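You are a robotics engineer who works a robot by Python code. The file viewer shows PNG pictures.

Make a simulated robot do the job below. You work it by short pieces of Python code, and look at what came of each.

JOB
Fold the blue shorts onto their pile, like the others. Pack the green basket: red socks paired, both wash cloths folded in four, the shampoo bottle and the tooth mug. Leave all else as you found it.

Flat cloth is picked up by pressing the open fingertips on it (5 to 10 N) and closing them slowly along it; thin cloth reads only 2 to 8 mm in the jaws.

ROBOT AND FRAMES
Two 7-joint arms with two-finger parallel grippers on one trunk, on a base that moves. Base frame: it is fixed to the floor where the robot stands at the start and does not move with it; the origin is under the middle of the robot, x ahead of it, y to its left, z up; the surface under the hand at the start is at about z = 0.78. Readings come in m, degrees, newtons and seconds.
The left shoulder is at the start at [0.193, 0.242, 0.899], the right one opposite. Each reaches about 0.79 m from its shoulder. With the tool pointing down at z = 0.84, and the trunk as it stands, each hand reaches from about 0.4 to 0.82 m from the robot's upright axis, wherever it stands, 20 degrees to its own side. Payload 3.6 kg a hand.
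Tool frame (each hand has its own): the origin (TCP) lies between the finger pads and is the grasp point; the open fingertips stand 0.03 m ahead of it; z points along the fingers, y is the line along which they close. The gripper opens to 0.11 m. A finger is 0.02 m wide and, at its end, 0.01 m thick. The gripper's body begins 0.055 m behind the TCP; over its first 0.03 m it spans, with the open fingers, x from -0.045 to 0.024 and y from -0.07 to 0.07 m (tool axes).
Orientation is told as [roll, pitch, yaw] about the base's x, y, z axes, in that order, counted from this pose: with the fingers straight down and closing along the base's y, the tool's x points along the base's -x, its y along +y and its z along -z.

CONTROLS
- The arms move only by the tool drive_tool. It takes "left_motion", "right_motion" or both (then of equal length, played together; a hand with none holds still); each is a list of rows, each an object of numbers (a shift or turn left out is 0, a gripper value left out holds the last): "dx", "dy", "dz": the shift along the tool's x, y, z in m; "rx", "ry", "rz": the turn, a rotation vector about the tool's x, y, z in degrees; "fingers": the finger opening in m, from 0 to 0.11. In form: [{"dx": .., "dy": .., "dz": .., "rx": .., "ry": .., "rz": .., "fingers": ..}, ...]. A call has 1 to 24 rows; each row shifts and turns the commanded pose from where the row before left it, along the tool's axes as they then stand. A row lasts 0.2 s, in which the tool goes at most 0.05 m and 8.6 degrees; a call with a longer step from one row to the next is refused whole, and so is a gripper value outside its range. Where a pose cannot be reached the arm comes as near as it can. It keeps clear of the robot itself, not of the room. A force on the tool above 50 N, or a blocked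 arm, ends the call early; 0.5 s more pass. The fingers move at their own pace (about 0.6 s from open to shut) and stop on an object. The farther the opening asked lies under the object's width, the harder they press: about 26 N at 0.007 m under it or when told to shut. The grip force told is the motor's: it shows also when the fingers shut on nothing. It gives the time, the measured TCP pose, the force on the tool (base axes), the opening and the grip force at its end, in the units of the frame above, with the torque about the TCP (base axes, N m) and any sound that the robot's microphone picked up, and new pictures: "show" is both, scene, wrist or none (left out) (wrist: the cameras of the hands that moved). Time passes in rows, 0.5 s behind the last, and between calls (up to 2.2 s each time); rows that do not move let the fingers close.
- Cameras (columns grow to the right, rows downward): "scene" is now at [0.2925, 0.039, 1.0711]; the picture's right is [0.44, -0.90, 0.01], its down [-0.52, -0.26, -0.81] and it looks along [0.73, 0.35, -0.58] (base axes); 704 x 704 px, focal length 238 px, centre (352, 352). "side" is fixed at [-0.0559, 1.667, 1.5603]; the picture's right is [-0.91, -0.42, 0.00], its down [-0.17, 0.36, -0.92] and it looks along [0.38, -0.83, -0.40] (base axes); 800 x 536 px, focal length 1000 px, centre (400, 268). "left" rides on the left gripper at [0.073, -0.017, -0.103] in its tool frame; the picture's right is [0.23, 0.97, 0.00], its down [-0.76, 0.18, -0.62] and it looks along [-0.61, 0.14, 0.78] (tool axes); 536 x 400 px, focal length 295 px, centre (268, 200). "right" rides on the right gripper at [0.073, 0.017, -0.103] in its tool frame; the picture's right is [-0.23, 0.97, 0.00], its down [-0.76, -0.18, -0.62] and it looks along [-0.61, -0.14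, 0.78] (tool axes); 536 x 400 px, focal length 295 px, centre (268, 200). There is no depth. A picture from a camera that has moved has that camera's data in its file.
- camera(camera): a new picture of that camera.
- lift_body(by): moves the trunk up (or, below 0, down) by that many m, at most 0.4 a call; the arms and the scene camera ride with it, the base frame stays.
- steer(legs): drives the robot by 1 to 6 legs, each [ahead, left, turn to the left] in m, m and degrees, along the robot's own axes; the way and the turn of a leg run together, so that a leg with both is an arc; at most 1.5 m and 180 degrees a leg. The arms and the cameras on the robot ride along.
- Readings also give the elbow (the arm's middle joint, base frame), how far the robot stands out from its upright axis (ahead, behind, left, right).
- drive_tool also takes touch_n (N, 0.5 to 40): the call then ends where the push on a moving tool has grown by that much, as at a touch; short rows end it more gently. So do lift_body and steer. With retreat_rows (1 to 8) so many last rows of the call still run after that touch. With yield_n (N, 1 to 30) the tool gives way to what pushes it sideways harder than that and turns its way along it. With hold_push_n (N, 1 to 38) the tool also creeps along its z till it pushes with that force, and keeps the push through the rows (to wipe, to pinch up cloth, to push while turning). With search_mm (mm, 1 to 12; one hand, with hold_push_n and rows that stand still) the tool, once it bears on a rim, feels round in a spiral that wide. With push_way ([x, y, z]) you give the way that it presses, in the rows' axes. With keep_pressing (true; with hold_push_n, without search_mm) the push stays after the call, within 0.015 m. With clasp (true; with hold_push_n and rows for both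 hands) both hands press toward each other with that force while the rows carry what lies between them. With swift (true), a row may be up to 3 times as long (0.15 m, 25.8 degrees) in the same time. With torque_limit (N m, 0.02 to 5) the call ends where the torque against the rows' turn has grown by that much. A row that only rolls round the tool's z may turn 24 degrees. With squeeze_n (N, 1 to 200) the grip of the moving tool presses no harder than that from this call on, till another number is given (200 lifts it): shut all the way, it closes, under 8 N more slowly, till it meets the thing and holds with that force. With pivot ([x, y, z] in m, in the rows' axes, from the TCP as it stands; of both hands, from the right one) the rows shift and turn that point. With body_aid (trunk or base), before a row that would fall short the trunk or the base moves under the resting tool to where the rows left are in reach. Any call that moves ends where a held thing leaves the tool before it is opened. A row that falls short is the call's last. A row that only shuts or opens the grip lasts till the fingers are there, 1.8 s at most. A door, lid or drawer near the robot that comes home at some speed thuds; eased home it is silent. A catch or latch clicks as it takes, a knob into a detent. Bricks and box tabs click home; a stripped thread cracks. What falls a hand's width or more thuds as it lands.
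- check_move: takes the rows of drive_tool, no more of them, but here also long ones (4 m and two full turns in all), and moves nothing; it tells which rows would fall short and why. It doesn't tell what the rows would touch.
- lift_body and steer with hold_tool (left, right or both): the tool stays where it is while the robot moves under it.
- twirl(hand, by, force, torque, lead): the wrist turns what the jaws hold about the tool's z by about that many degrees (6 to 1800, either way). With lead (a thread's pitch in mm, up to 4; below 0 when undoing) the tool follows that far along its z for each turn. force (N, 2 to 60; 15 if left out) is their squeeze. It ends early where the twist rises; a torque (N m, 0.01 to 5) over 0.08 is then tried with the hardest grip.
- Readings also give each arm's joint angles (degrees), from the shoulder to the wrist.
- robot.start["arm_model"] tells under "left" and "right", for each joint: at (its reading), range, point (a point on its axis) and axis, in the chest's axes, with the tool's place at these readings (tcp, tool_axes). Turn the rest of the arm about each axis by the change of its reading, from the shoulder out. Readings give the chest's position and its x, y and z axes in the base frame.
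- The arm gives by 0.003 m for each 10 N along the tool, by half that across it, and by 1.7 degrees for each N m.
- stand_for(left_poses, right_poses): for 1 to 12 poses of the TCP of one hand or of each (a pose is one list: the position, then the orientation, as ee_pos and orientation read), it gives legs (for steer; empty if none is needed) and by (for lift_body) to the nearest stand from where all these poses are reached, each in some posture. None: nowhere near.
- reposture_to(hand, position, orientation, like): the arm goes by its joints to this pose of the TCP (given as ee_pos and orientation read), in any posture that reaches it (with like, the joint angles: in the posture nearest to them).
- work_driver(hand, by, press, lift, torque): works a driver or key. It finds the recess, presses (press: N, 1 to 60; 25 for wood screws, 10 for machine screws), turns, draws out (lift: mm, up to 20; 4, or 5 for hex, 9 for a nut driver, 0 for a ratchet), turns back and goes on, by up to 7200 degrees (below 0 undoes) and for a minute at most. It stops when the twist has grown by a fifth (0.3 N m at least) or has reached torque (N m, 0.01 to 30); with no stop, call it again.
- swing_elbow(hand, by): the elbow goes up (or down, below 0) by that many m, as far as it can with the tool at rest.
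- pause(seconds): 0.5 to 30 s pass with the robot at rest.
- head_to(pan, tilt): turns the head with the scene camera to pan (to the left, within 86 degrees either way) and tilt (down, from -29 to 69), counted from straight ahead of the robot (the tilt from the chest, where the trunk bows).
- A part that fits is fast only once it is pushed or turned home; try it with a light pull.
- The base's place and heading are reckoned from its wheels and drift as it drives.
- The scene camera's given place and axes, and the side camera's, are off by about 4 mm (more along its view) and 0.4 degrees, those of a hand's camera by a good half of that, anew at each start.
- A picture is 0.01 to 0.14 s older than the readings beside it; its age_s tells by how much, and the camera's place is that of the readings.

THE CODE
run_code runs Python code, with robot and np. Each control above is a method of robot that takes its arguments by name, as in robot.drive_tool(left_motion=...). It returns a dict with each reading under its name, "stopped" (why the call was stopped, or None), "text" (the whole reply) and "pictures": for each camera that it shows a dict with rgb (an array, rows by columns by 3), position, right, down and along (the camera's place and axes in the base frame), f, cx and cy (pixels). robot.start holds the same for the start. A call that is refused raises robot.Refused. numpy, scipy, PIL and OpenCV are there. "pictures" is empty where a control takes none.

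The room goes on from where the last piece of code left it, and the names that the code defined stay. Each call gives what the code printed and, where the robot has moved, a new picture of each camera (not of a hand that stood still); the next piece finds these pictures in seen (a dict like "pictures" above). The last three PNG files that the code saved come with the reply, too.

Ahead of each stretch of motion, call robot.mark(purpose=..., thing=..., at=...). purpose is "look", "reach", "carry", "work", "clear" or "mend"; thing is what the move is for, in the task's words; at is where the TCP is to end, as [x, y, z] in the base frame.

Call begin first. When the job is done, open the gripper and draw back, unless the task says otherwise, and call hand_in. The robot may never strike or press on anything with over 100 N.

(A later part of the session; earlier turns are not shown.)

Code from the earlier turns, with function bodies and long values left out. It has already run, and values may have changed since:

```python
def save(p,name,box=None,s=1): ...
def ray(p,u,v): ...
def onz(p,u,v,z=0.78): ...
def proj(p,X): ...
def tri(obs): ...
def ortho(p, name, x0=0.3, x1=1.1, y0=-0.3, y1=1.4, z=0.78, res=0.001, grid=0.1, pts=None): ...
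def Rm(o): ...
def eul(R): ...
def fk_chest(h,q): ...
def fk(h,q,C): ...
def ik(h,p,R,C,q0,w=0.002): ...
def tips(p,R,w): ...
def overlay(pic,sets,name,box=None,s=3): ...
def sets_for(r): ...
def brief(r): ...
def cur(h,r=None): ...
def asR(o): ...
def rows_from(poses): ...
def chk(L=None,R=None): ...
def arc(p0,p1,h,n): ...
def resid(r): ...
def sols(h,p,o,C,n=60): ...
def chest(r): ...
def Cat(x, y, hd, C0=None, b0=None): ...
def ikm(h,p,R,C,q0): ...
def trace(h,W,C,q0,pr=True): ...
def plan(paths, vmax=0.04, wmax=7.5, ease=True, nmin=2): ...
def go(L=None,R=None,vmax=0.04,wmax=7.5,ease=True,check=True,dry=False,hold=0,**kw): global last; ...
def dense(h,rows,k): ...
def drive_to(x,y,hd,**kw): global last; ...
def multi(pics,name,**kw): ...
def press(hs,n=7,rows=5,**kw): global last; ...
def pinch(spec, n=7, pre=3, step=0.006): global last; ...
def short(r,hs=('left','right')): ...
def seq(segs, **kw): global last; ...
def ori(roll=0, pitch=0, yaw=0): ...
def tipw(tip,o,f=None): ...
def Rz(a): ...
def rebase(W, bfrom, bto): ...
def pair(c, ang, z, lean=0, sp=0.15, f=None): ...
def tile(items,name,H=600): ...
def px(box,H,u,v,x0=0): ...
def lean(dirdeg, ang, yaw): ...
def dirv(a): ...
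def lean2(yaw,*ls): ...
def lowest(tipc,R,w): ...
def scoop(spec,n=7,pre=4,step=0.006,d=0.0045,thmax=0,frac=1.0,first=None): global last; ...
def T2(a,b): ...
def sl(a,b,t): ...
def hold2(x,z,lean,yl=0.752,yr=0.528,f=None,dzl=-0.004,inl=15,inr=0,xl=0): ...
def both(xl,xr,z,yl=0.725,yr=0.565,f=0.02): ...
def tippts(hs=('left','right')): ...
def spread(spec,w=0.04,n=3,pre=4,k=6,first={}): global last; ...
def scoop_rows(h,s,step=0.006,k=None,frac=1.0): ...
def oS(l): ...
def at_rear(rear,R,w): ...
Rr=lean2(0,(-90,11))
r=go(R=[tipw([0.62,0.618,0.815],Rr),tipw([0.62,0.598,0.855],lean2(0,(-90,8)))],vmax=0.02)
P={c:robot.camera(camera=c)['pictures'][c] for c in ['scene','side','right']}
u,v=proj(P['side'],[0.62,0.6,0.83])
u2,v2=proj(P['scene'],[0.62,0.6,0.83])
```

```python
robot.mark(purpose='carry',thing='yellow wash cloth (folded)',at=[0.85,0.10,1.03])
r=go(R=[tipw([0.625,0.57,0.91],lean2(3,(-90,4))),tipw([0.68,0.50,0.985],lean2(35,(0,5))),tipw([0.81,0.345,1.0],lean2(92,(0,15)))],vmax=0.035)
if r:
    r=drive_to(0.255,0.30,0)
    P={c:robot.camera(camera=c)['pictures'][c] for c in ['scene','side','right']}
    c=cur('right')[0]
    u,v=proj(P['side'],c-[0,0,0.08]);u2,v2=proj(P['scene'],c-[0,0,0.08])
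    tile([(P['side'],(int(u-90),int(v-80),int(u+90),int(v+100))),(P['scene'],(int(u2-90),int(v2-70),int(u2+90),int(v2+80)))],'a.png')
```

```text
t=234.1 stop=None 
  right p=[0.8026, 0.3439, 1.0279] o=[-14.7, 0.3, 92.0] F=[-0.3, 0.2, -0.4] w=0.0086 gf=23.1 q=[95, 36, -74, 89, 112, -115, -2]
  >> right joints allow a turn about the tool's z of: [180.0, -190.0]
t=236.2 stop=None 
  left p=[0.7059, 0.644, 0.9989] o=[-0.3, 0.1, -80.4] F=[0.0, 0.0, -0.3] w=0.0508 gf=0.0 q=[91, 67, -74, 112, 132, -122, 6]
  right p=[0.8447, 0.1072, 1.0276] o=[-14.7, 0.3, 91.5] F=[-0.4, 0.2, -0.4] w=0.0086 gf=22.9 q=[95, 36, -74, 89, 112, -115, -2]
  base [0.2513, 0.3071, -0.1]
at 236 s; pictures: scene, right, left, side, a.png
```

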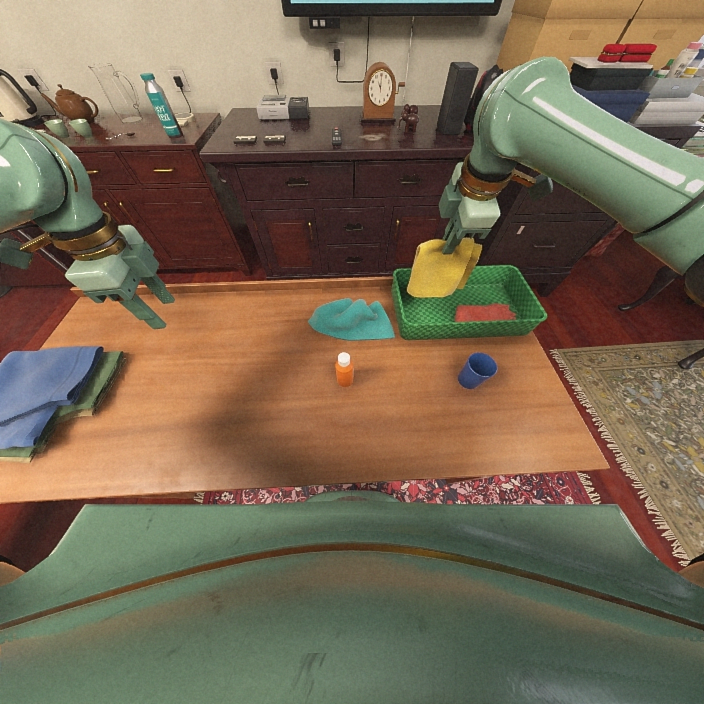

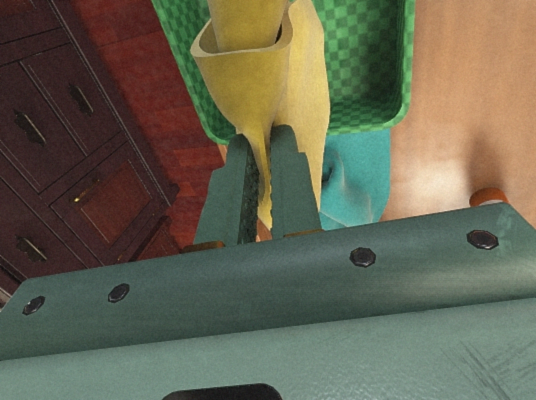

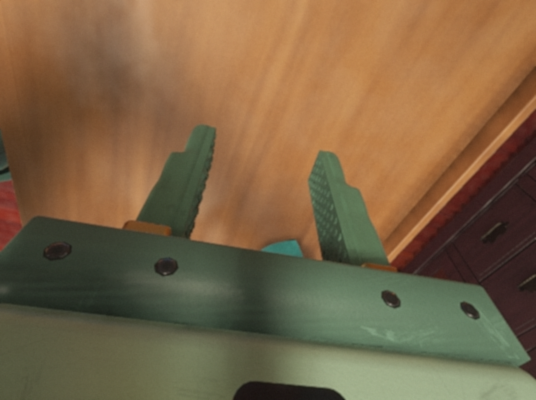

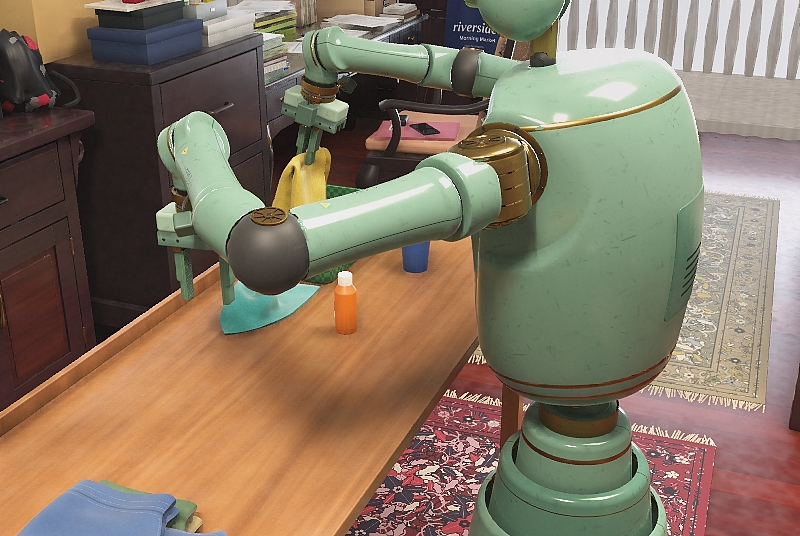

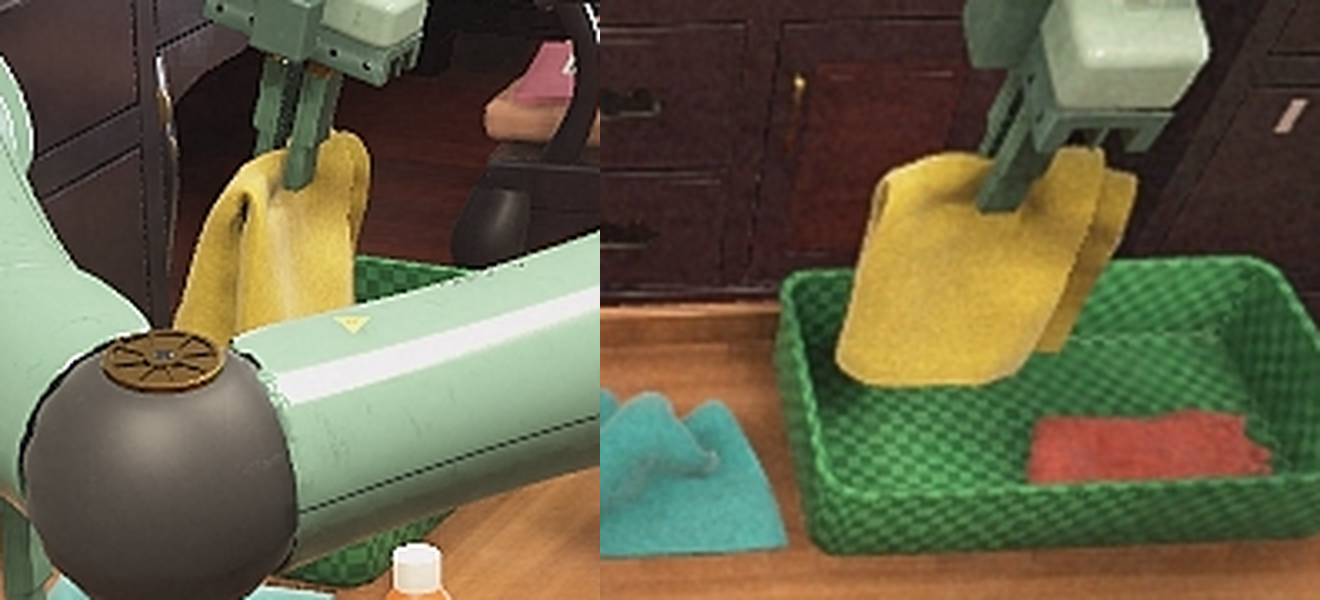

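```python
multi([P['scene'],P['right']],'a.png',x0=0.72,x1=1.04,y0=-0.22,y1=0.24,res=0.0006,grid=0.02,z=0.85)
multi([P['scene'],P['right']],'b.png',x0=0.72,x1=1.04,y0=-0.22,y1=0.24,res=0.0006,grid=0.02,z=0.786)
def onx(p,u,v,x):
    o,d=ray(p,u,v); return o+d*(x-o[0])/d[0]
for uv in [(407,289),(413,297),(441,297),(462,288),(481,245),(418,246)]:
    print(uv,[np.round(onx(P['scene'],*uv,x),3) for x in (0.84,0.86,0.88)])
tile([(P['right'],(150,0,420,260)),(P['side'],(250,120,370,260))],'c.png',H=700)
```

```text
(407, 289) [array([0.84 , 0.17 , 0.901]), array([0.86 , 0.163, 0.882]), array([0.88 , 0.157, 0.863])]
(413, 297) [array([0.84 , 0.15 , 0.874]), array([0.86 , 0.142, 0.854]), array([0.88 , 0.135, 0.834])]
(441, 297) [array([0.84 , 0.08 , 0.874]), array([0.86 , 0.07 , 0.854]), array([0.88 , 0.059, 0.834])]
(462, 288) [array([0.84 , 0.039, 0.903]), array([0.86 , 0.027, 0.885]), array([0.88 , 0.015, 0.866])]
(481, 245) [array([0.84 , 0.046, 1.016]), array([0.86 , 0.034, 1.002]), array([0.88 , 0.022, 0.989])]
(418, 246) [array([0.84 , 0.17 , 1.014]), array([0.86 , 0.164, 1.   ]), array([0.88 , 0.158, 0.987])]
at 236 s; pictures: a.png, b.png, c.png
```

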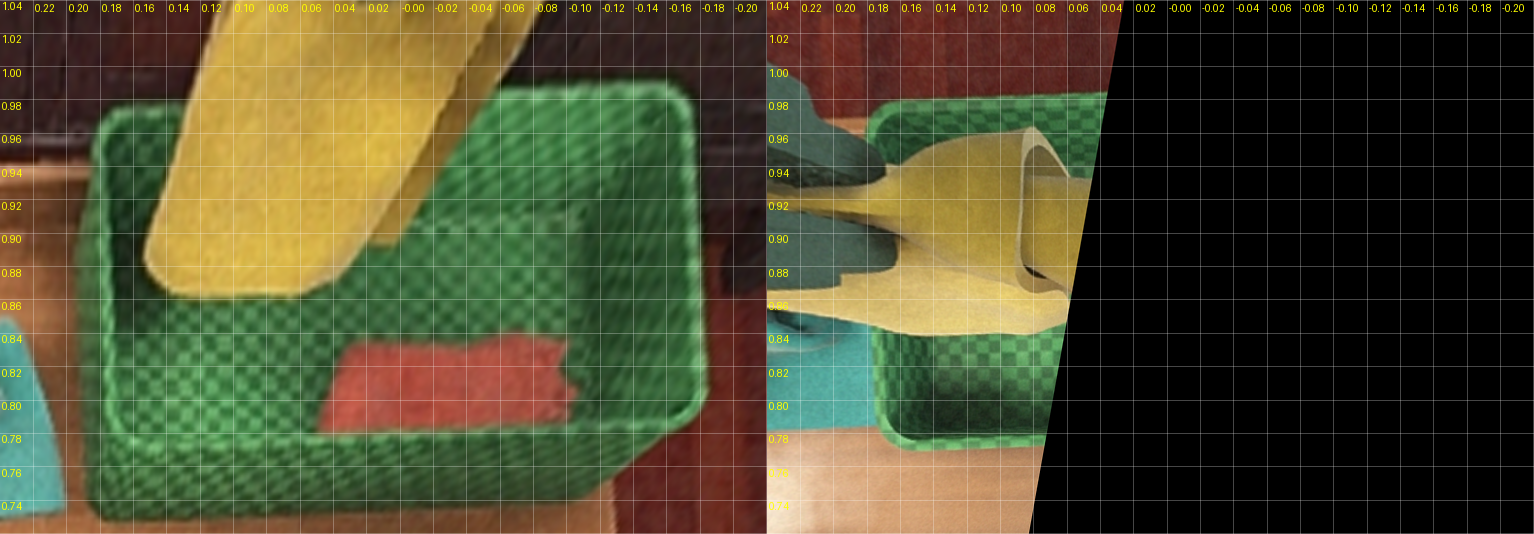

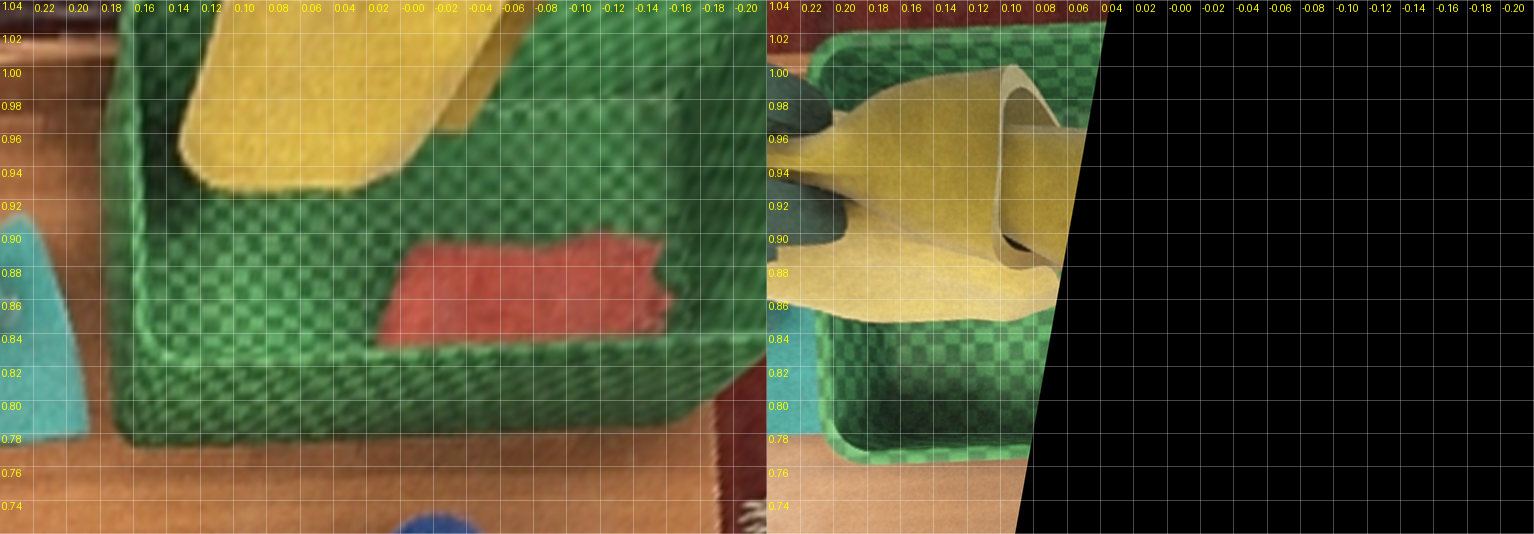

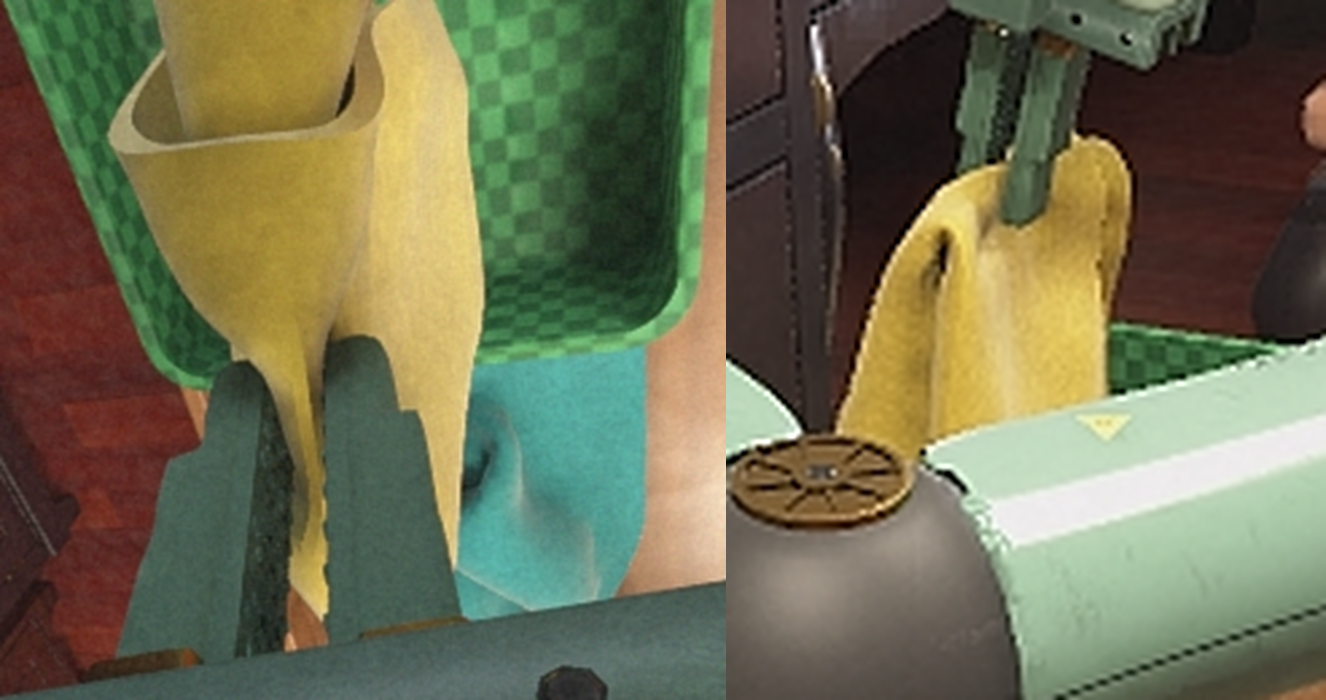

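```python
robot.mark(purpose='carry',thing='yellow wash cloth (folded)',at=[0.834,0.096,0.837])
o=lambda a:lean2(92,(2,a))
r=go(R=[tipw([0.90,0.100,0.978],o(17)),tipw([0.928,0.100,0.943],o(19)),tipw([0.945,0.101,0.915],o(20)),tipw([0.932,0.100,0.888],o(20)),tipw([0.90,0.099,0.851],o(18)),tipw([0.866,0.098,0.824],o(16)),tipw([0.843,0.097,0.809],o(14))],vmax=0.02)
if r:
    P={c:robot.camera(camera=c)['pictures'][c] for c in ['scene','side','right']}
    c=cur('right')[0]
    u,v=proj(P['side'],c);u2,v2=proj(P['scene'],c)
    tile([(P['side'],(int(u-90),int(v-80),int(u+90),int(v+60))),(P['scene'],(int(u2-60),int(v2-60),int(u2+90),int(v2+40)))],'a.png')
```

```text
t=239.6 stop=None 
  right p=[0.8357, 0.0969, 0.8386] o=[-14.4, 0.0, 91.8] F=[-0.1, 0.4, 0.2] w=0.0086 gf=22.6 q=[72, 36, -74, 87, 85, -93, -15]
  >> right joints allow a turn about the tool's z of: [180.0, -150.0]
at 240 s; pictures: scene, right, side, a.png
```

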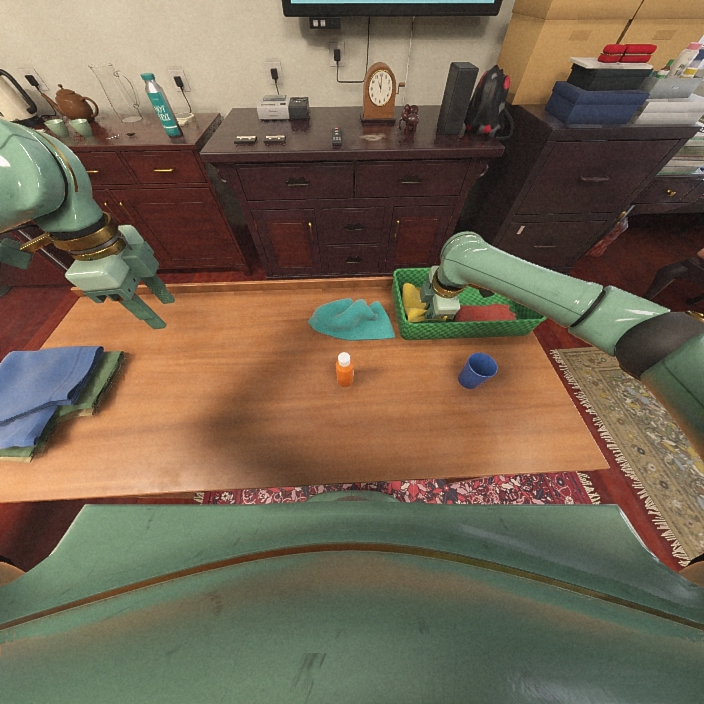

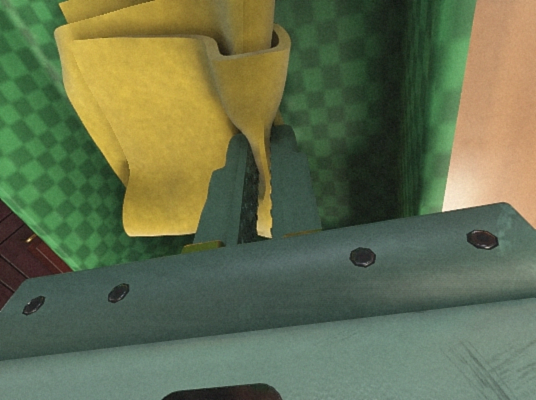

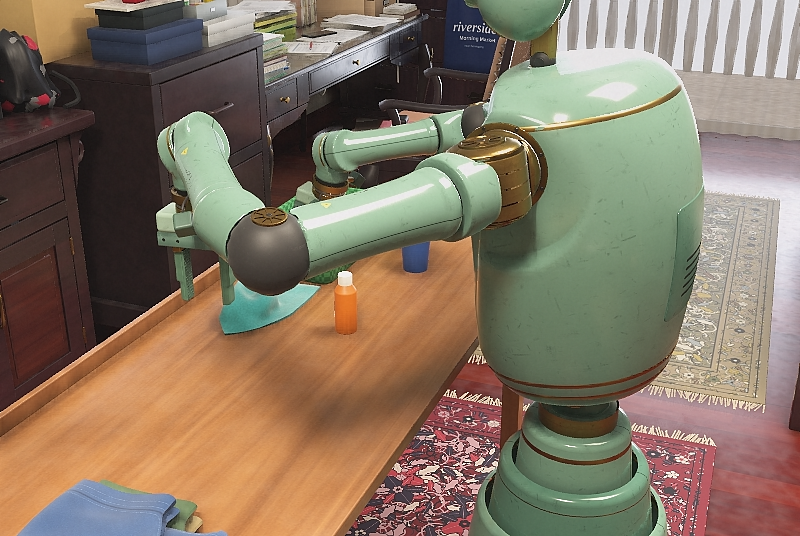

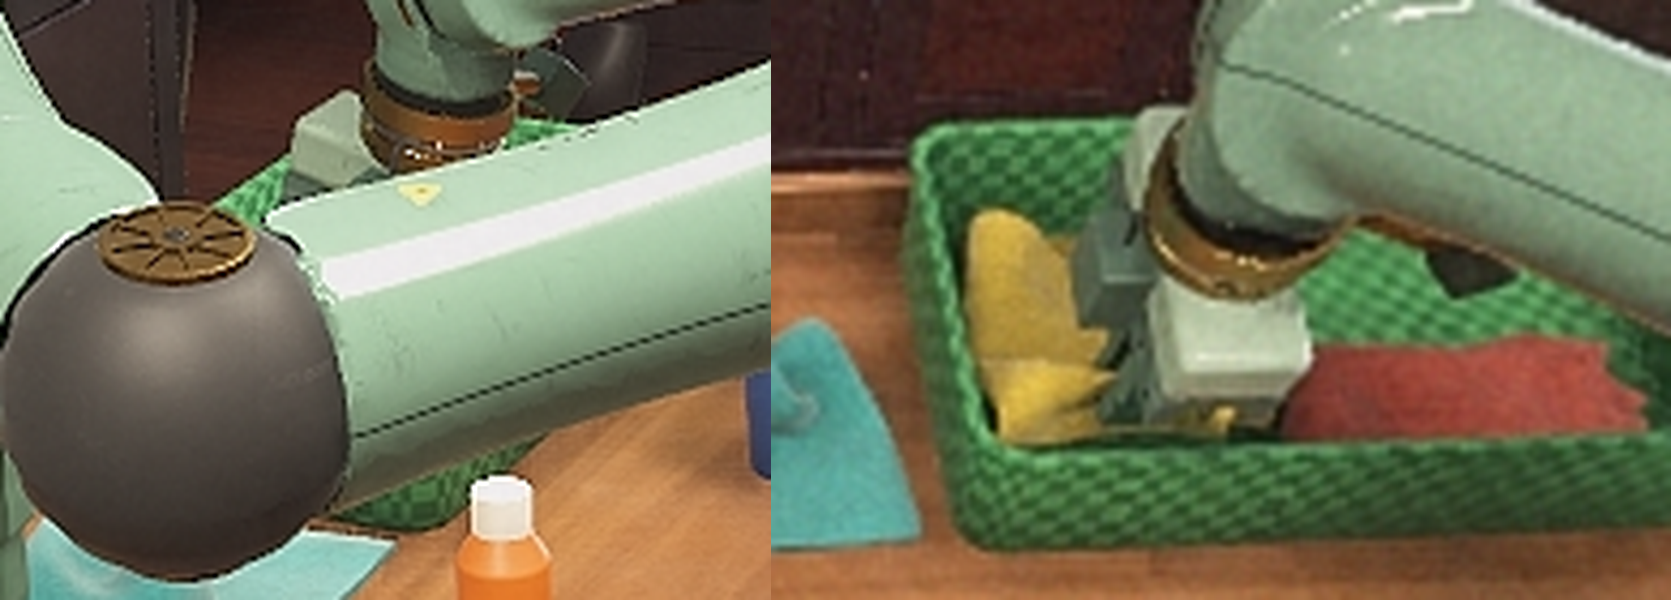

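```python
multi([P['scene'],P['side']],'a.png',x0=0.74,x1=1.0,y0=0.14,y1=0.46,res=0.00045,grid=0.02,z=0.785)
multi([P['right']],'b.png',x0=0.76,x1=1.0,y0=0.0,y1=0.2,res=0.0004,grid=0.02,z=0.80)
save(P['scene'],'c.png',(295,280,415,350),9)
```

```text
at 240 s; pictures: a.png, b.png, c.png
```

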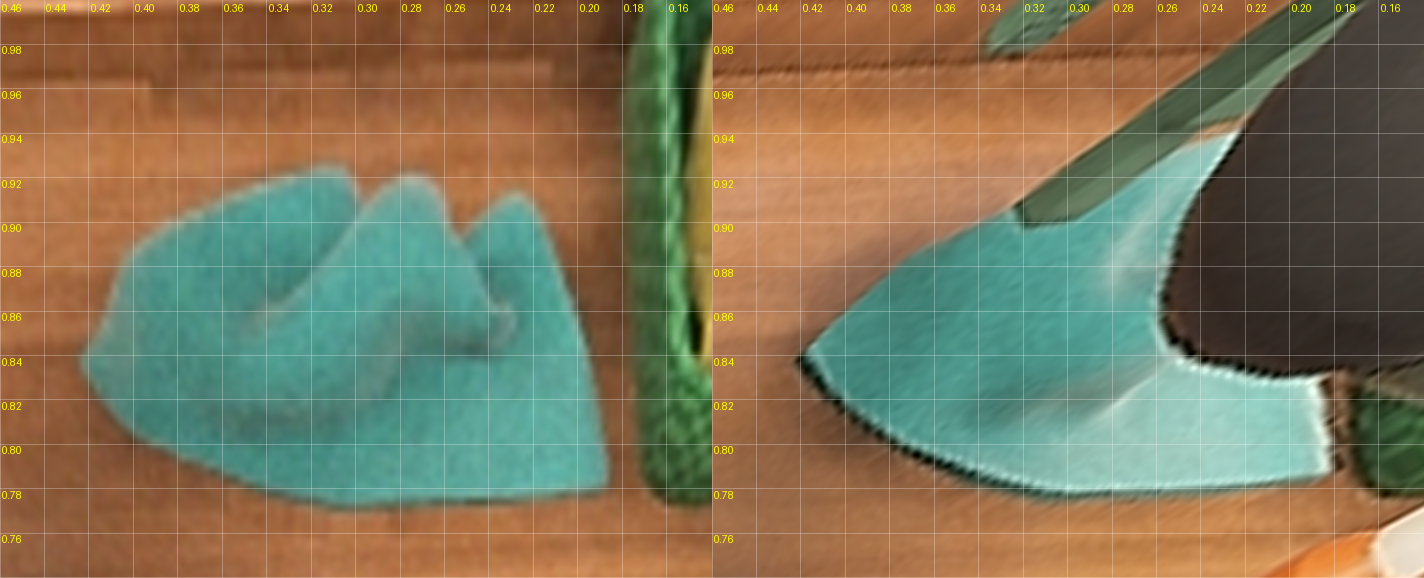

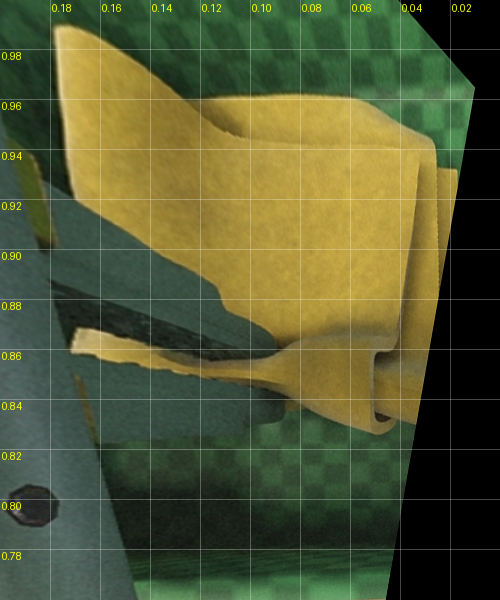

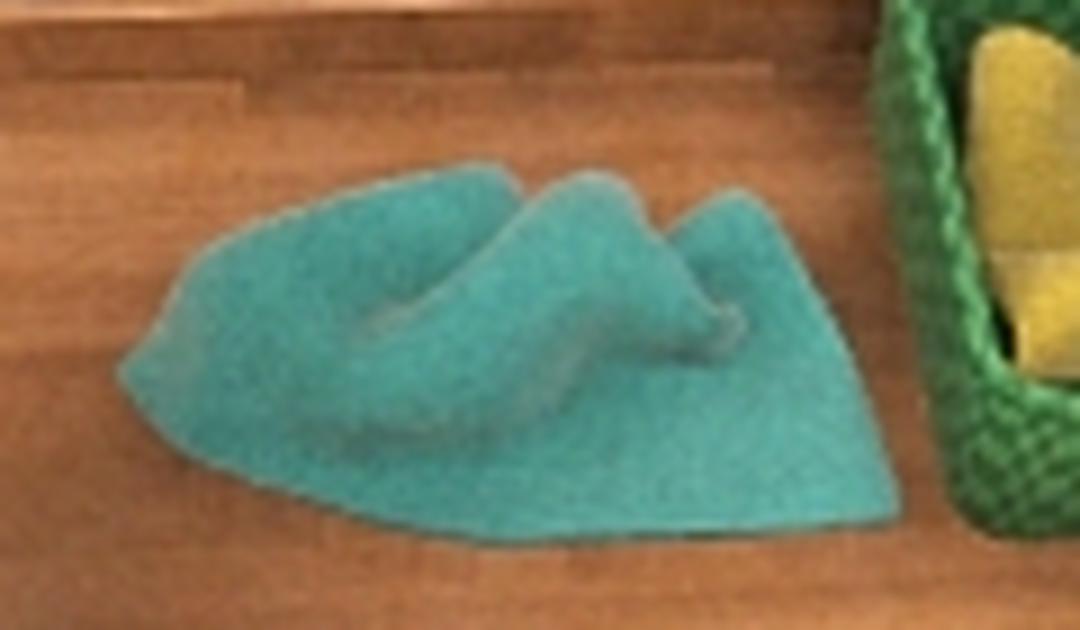

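```python
robot.mark(purpose='clear',thing='yellow wash cloth (folded)',at=[0.83,0.10,0.90])
p,R=cur('right'); far=p+0.03*R[:,2]-R[:,1]*0.0043
print(far,R[:,1])
def at_far(far,R,w): return (far+R[:,1]*w/2-0.03*R[:,2],R,w)
r=seq([(4,{'right':at_far(far+[0.001,0,0.002],o(5),0.038)}),(3,{'right':at_far(far+[0.002,0,0.05],o(4),0.042)})])
robot.mark(purpose='reach',thing='turquoise wash cloth',at=[0.785,0.208,0.875])
RL=lean2(-130,(-60,14)); RR=lean2(90,(0,4))
r=go(L=[tipw([0.76,0.54,0.94],lean2(-105,(-60,7))),tipw([0.82,0.42,0.87],RL,0.05)],
     R=[tipw([0.815,0.125,0.893],o(4)),tipw([0.79,0.195,0.892],RR),tipw([0.782,0.21,0.865],RR,0.05)],vmax=0.035)
if r:
    P={c:robot.camera(camera=c)['pictures'][c] for c in ['scene','side','right','left']}
    multi([P['left'],P['right']],'a.png',x0=0.72,x1=0.98,y0=0.14,y1=0.48,res=0.00045,grid=0.02,z=0.785,pts=tippts())
```

```text
[0.84731987 0.09726517 0.81061187] [-0.96810522 -0.03042393 -0.24868989]
t=241.4 stop=None 
  right p=[0.8261, 0.097, 0.889] o=[-3.7, 0.0, 92.3] F=[-0.2, 0.3, -0.3] w=0.0407 gf=0.1 q=[80, 34, -75, 83, 106, -108, -12]
  >> right joints allow a turn about the tool's z of: [190.0, -160.0]
Traceback (most recent call last):
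  File "code117", line 8, in <module>
    r=go(L=[tipw([0.76,0.54,0.94],lean2(-105,(-60,7))),tipw([0.82,0.42,0.87],RL,0.05)],
  File "code14", line 43, in go
    rows,ff=plan(paths,vmax,wmax,ease)
            ~~~~^^^^^^^^^^^^^^^^^^^^^^
  File "code14", line 12, in plan
    seg=np.maximum(seg,np.linalg.norm(np.diff(P,axis=0),axis=1)/vmax)
ValueError: operands could not be broadcast together with shapes (2,) (3,)
at 241 s; pictures: scene, right, side
```

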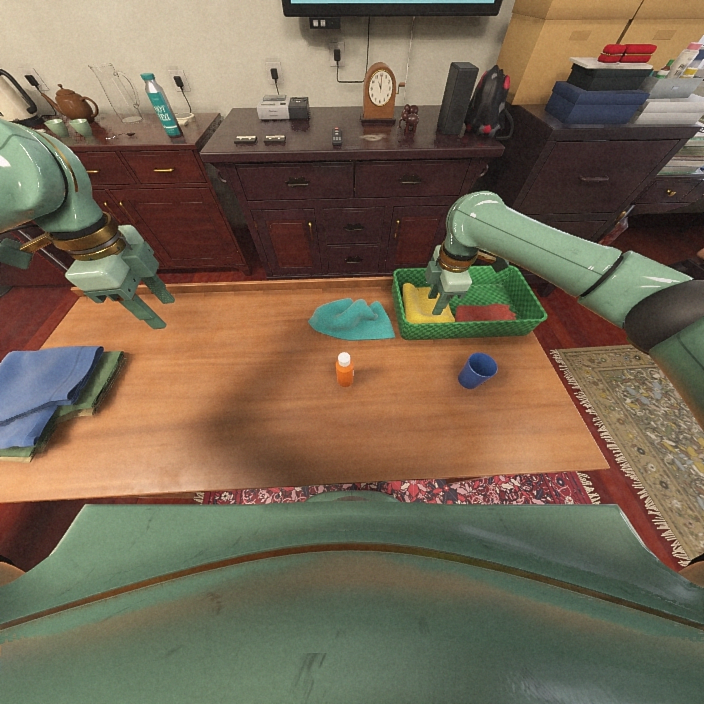

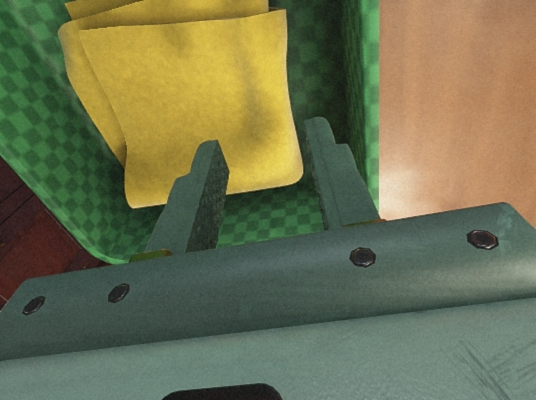

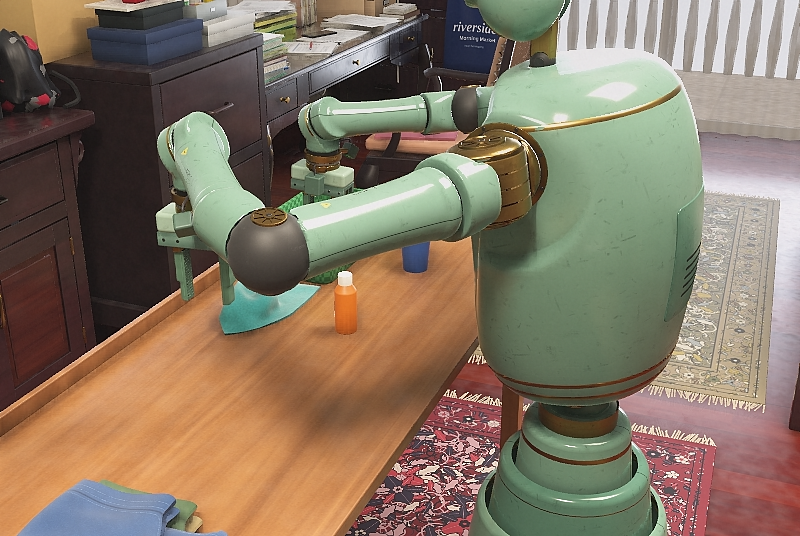

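```python
multi([seen['right']],'b.png',x0=0.76,x1=1.0,y0=0.0,y1=0.2,res=0.0004,grid=0.02,z=0.803)
r=go(L=[tipw([0.73,0.59,0.955],lean2(-92,(-60,3))),tipw([0.795,0.48,0.91],lean2(-117,(-60,10))),tipw([0.82,0.42,0.87],RL,0.05)],
     R=[tipw([0.818,0.12,0.878],o(4)),tipw([0.79,0.19,0.882],RR),tipw([0.782,0.21,0.865],RR,0.05)],vmax=0.035)
if r:
    P={c:robot.camera(camera=c)['pictures'][c] for c in ['scene','side','right','left']}
    multi([P['left'],P['right']],'a.png',x0=0.72,x1=0.98,y0=0.14,y1=0.48,res=0.00045,grid=0.02,z=0.785,pts=tippts())
```

```text
t=243.7 stop=None 
  left p=[0.8159, 0.4262, 0.8985] o=[13.3, -4.7, -130.7] F=[-0.1, 1.1, -0.1] w=0.0508 gf=0.1 q=[73, 29, -65, 88, 101, -104, -46]
  right p=[0.7804, 0.2103, 0.8944] o=[-3.8, 0.3, 89.9] F=[-0.1, 0.2, 0.1] w=0.0504 gf=0.1 q=[84, 24, -81, 90, 107, -110, 11]
  >> left joints allow a turn about the tool's z of: [130.0, -220.0]
  >> right joints allow a turn about the tool's z of: [170.0, -190.0]
at 244 s; pictures: scene, right, left, side, b.png, a.png
```

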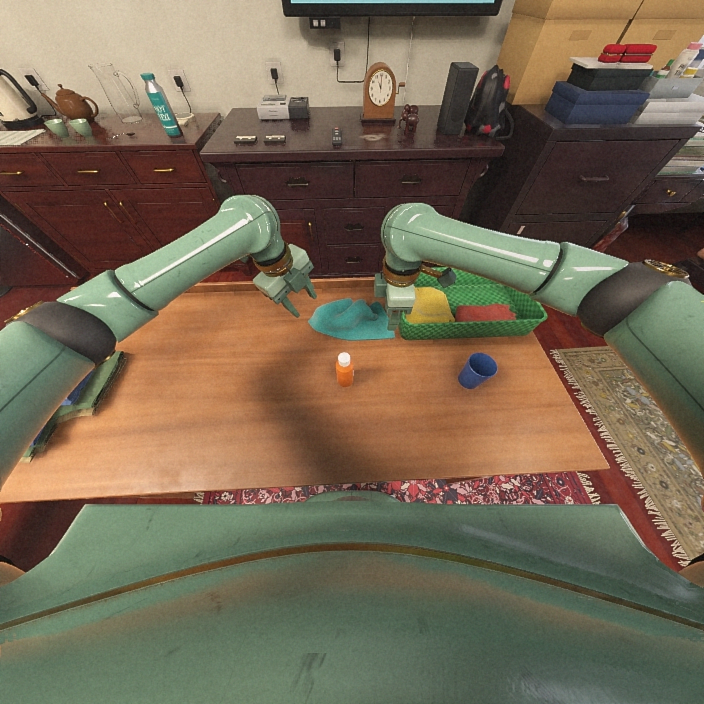

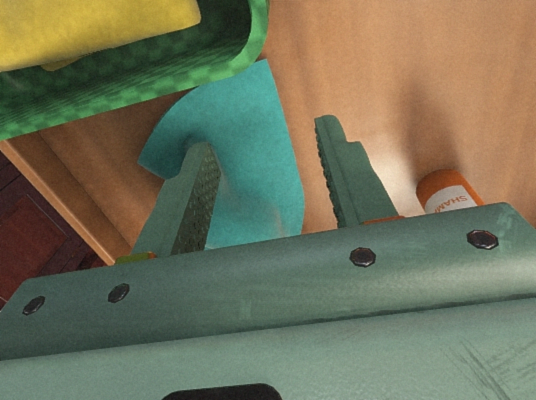

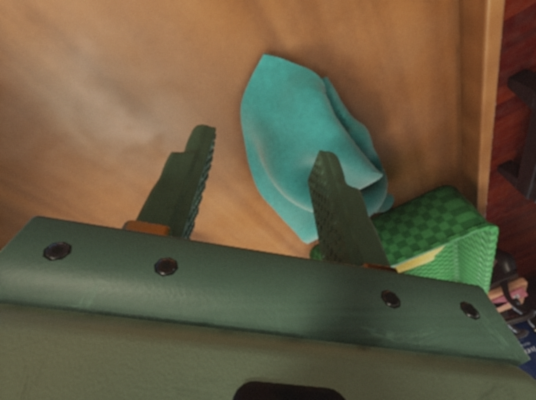

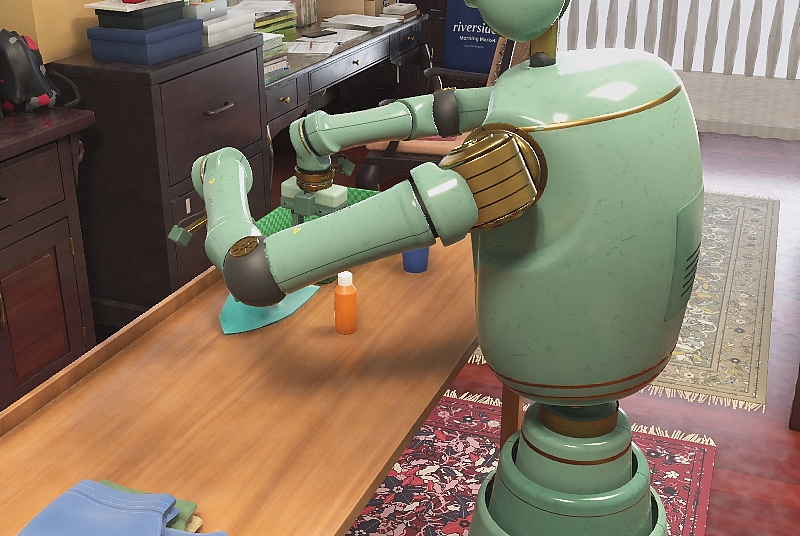

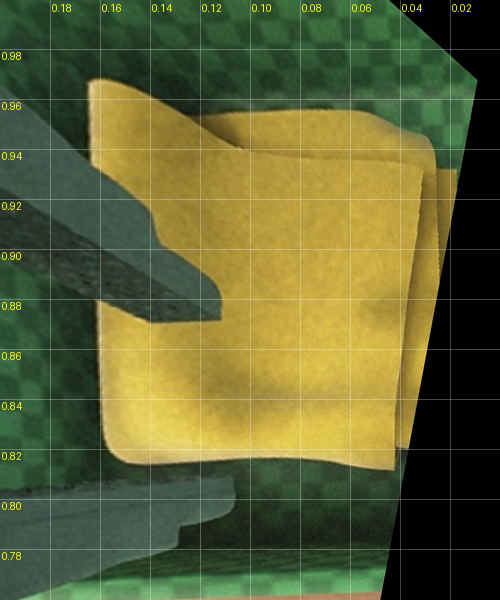

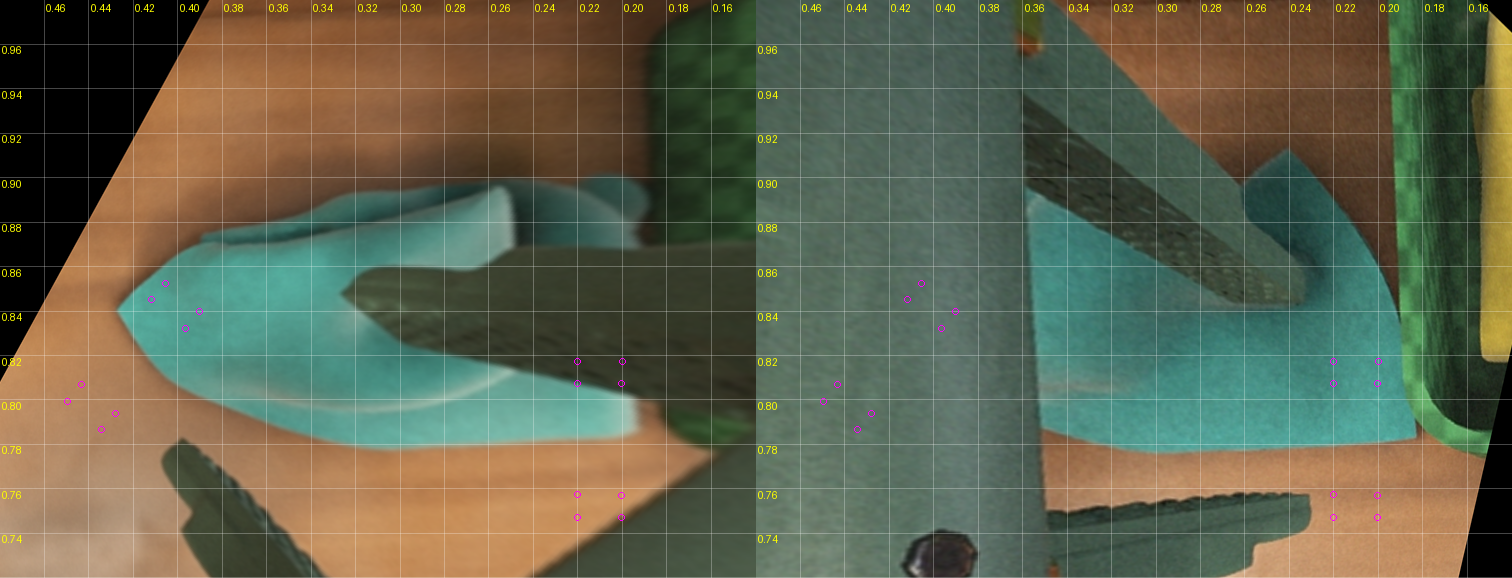

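```python
tile([(P['left'],(225,40,405,250)),(P['right'],(120,40,340,250))],'a.png',H=800)
save(P['side'],'b.png',(205,270,335,345),9)
print('D1',tri([(P['left'],264,54),(P['side'],222.5,334),(P['scene'],309,321.5)]))
print('D2',tri([(P['right'],267,59),(P['side'],320,286)]))
```

```text
D1 (array([0.84085831, 0.42396283, 0.78339219]), [array([1.8, 4. ]), array([0.9, 2. ]), array([-0.7, -1. ])])
D2 (array([0.78460844, 0.18388707, 0.78693053]), [array([-2.5,  2.2]), array([1.1, 0.2])])
at 244 s; pictures: a.png, b.png
```

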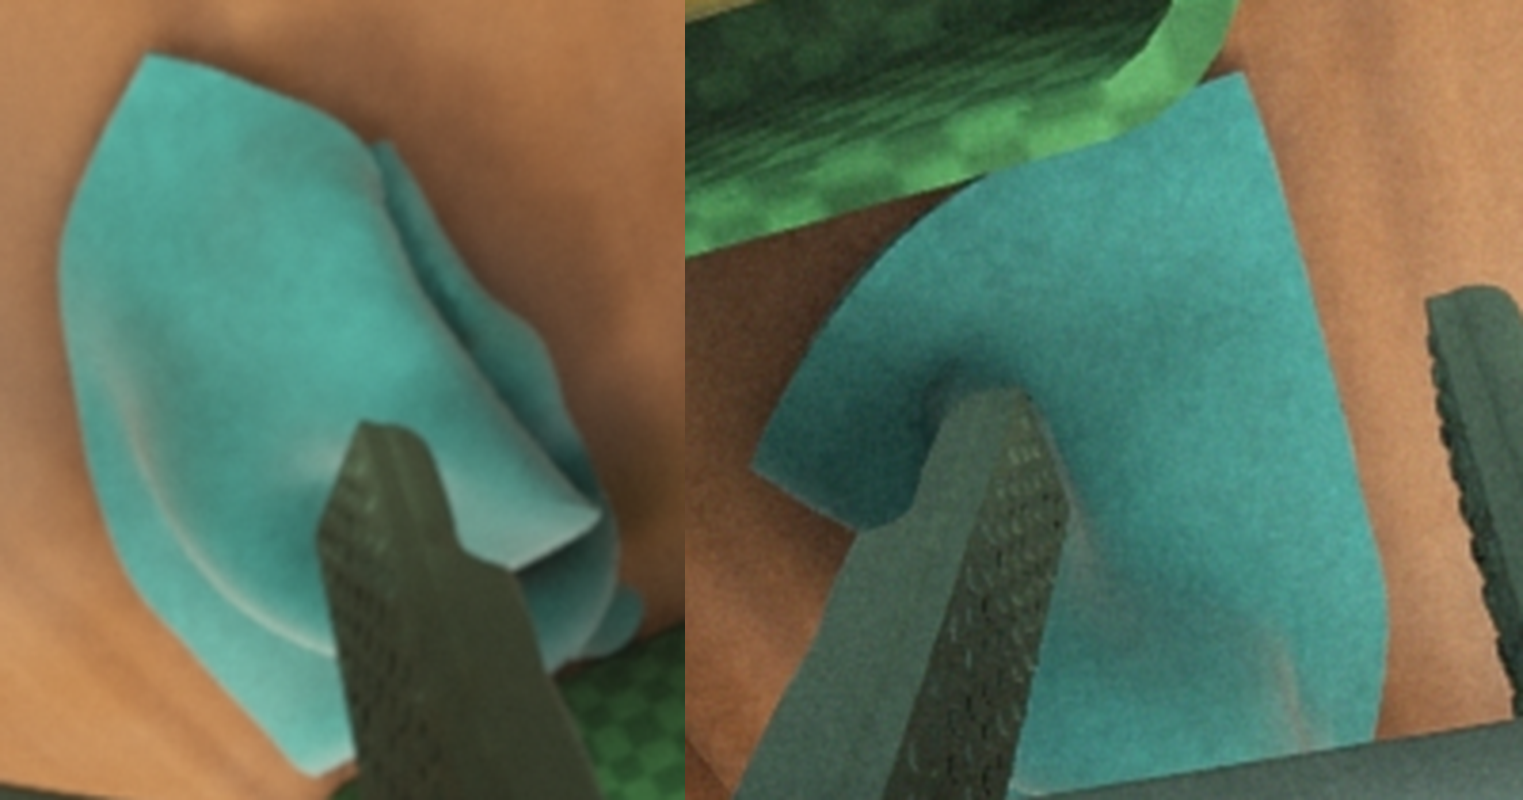

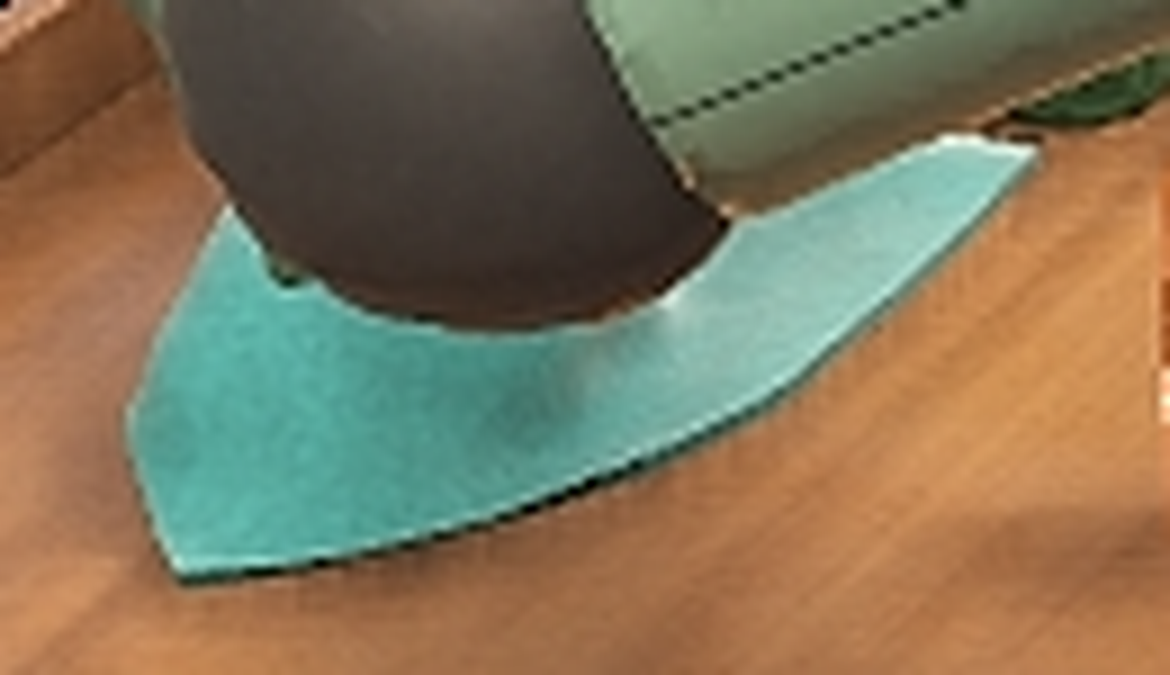

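```python
RL=lean2(-142,(-53,5)); RR=lean2(90,(0,4.5))
robot.mark(purpose='reach',thing='turquoise wash cloth',at=[0.782,0.204,0.819])
r=go(L=[tipw([0.825,0.416,0.825],RL,0.044),tipw([0.8265,0.414,0.789],RL,0.044)],R=[tipw([0.783,0.205,0.825],RR,0.044),tipw([0.784,0.204,0.789],RR,0.044)],vmax=0.025)
if r:
    P={c:robot.camera(camera=c)['pictures'][c] for c in ['right','left']}
    tile([(P['left'],(120,20,420,250)),(P['right'],(120,20,420,250))],'a.png',H=560)
```

```text
t=245.2 stop=None 
  left p=[0.8251, 0.4162, 0.8196] o=[5.0, 0.0, -142.0] F=[-0.4, 0.5, 1.0] w=0.0457 gf=0.0 q=[70, 20, -69, 73, 93, -103, -62]
  right p=[0.7817, 0.204, 0.8193] o=[-4.7, -0.2, 89.9] F=[-0.1, 0.3, -0.2] w=0.0454 gf=0.0 q=[75, 23, -81, 86, 94, -101, 3]
  >> left joints allow a turn about the tool's z of: [110.0, -230.0]
  >> right joints allow a turn about the tool's z of: [170.0, -170.0]
at 245 s; pictures: scene, right, left, side, a.png
```

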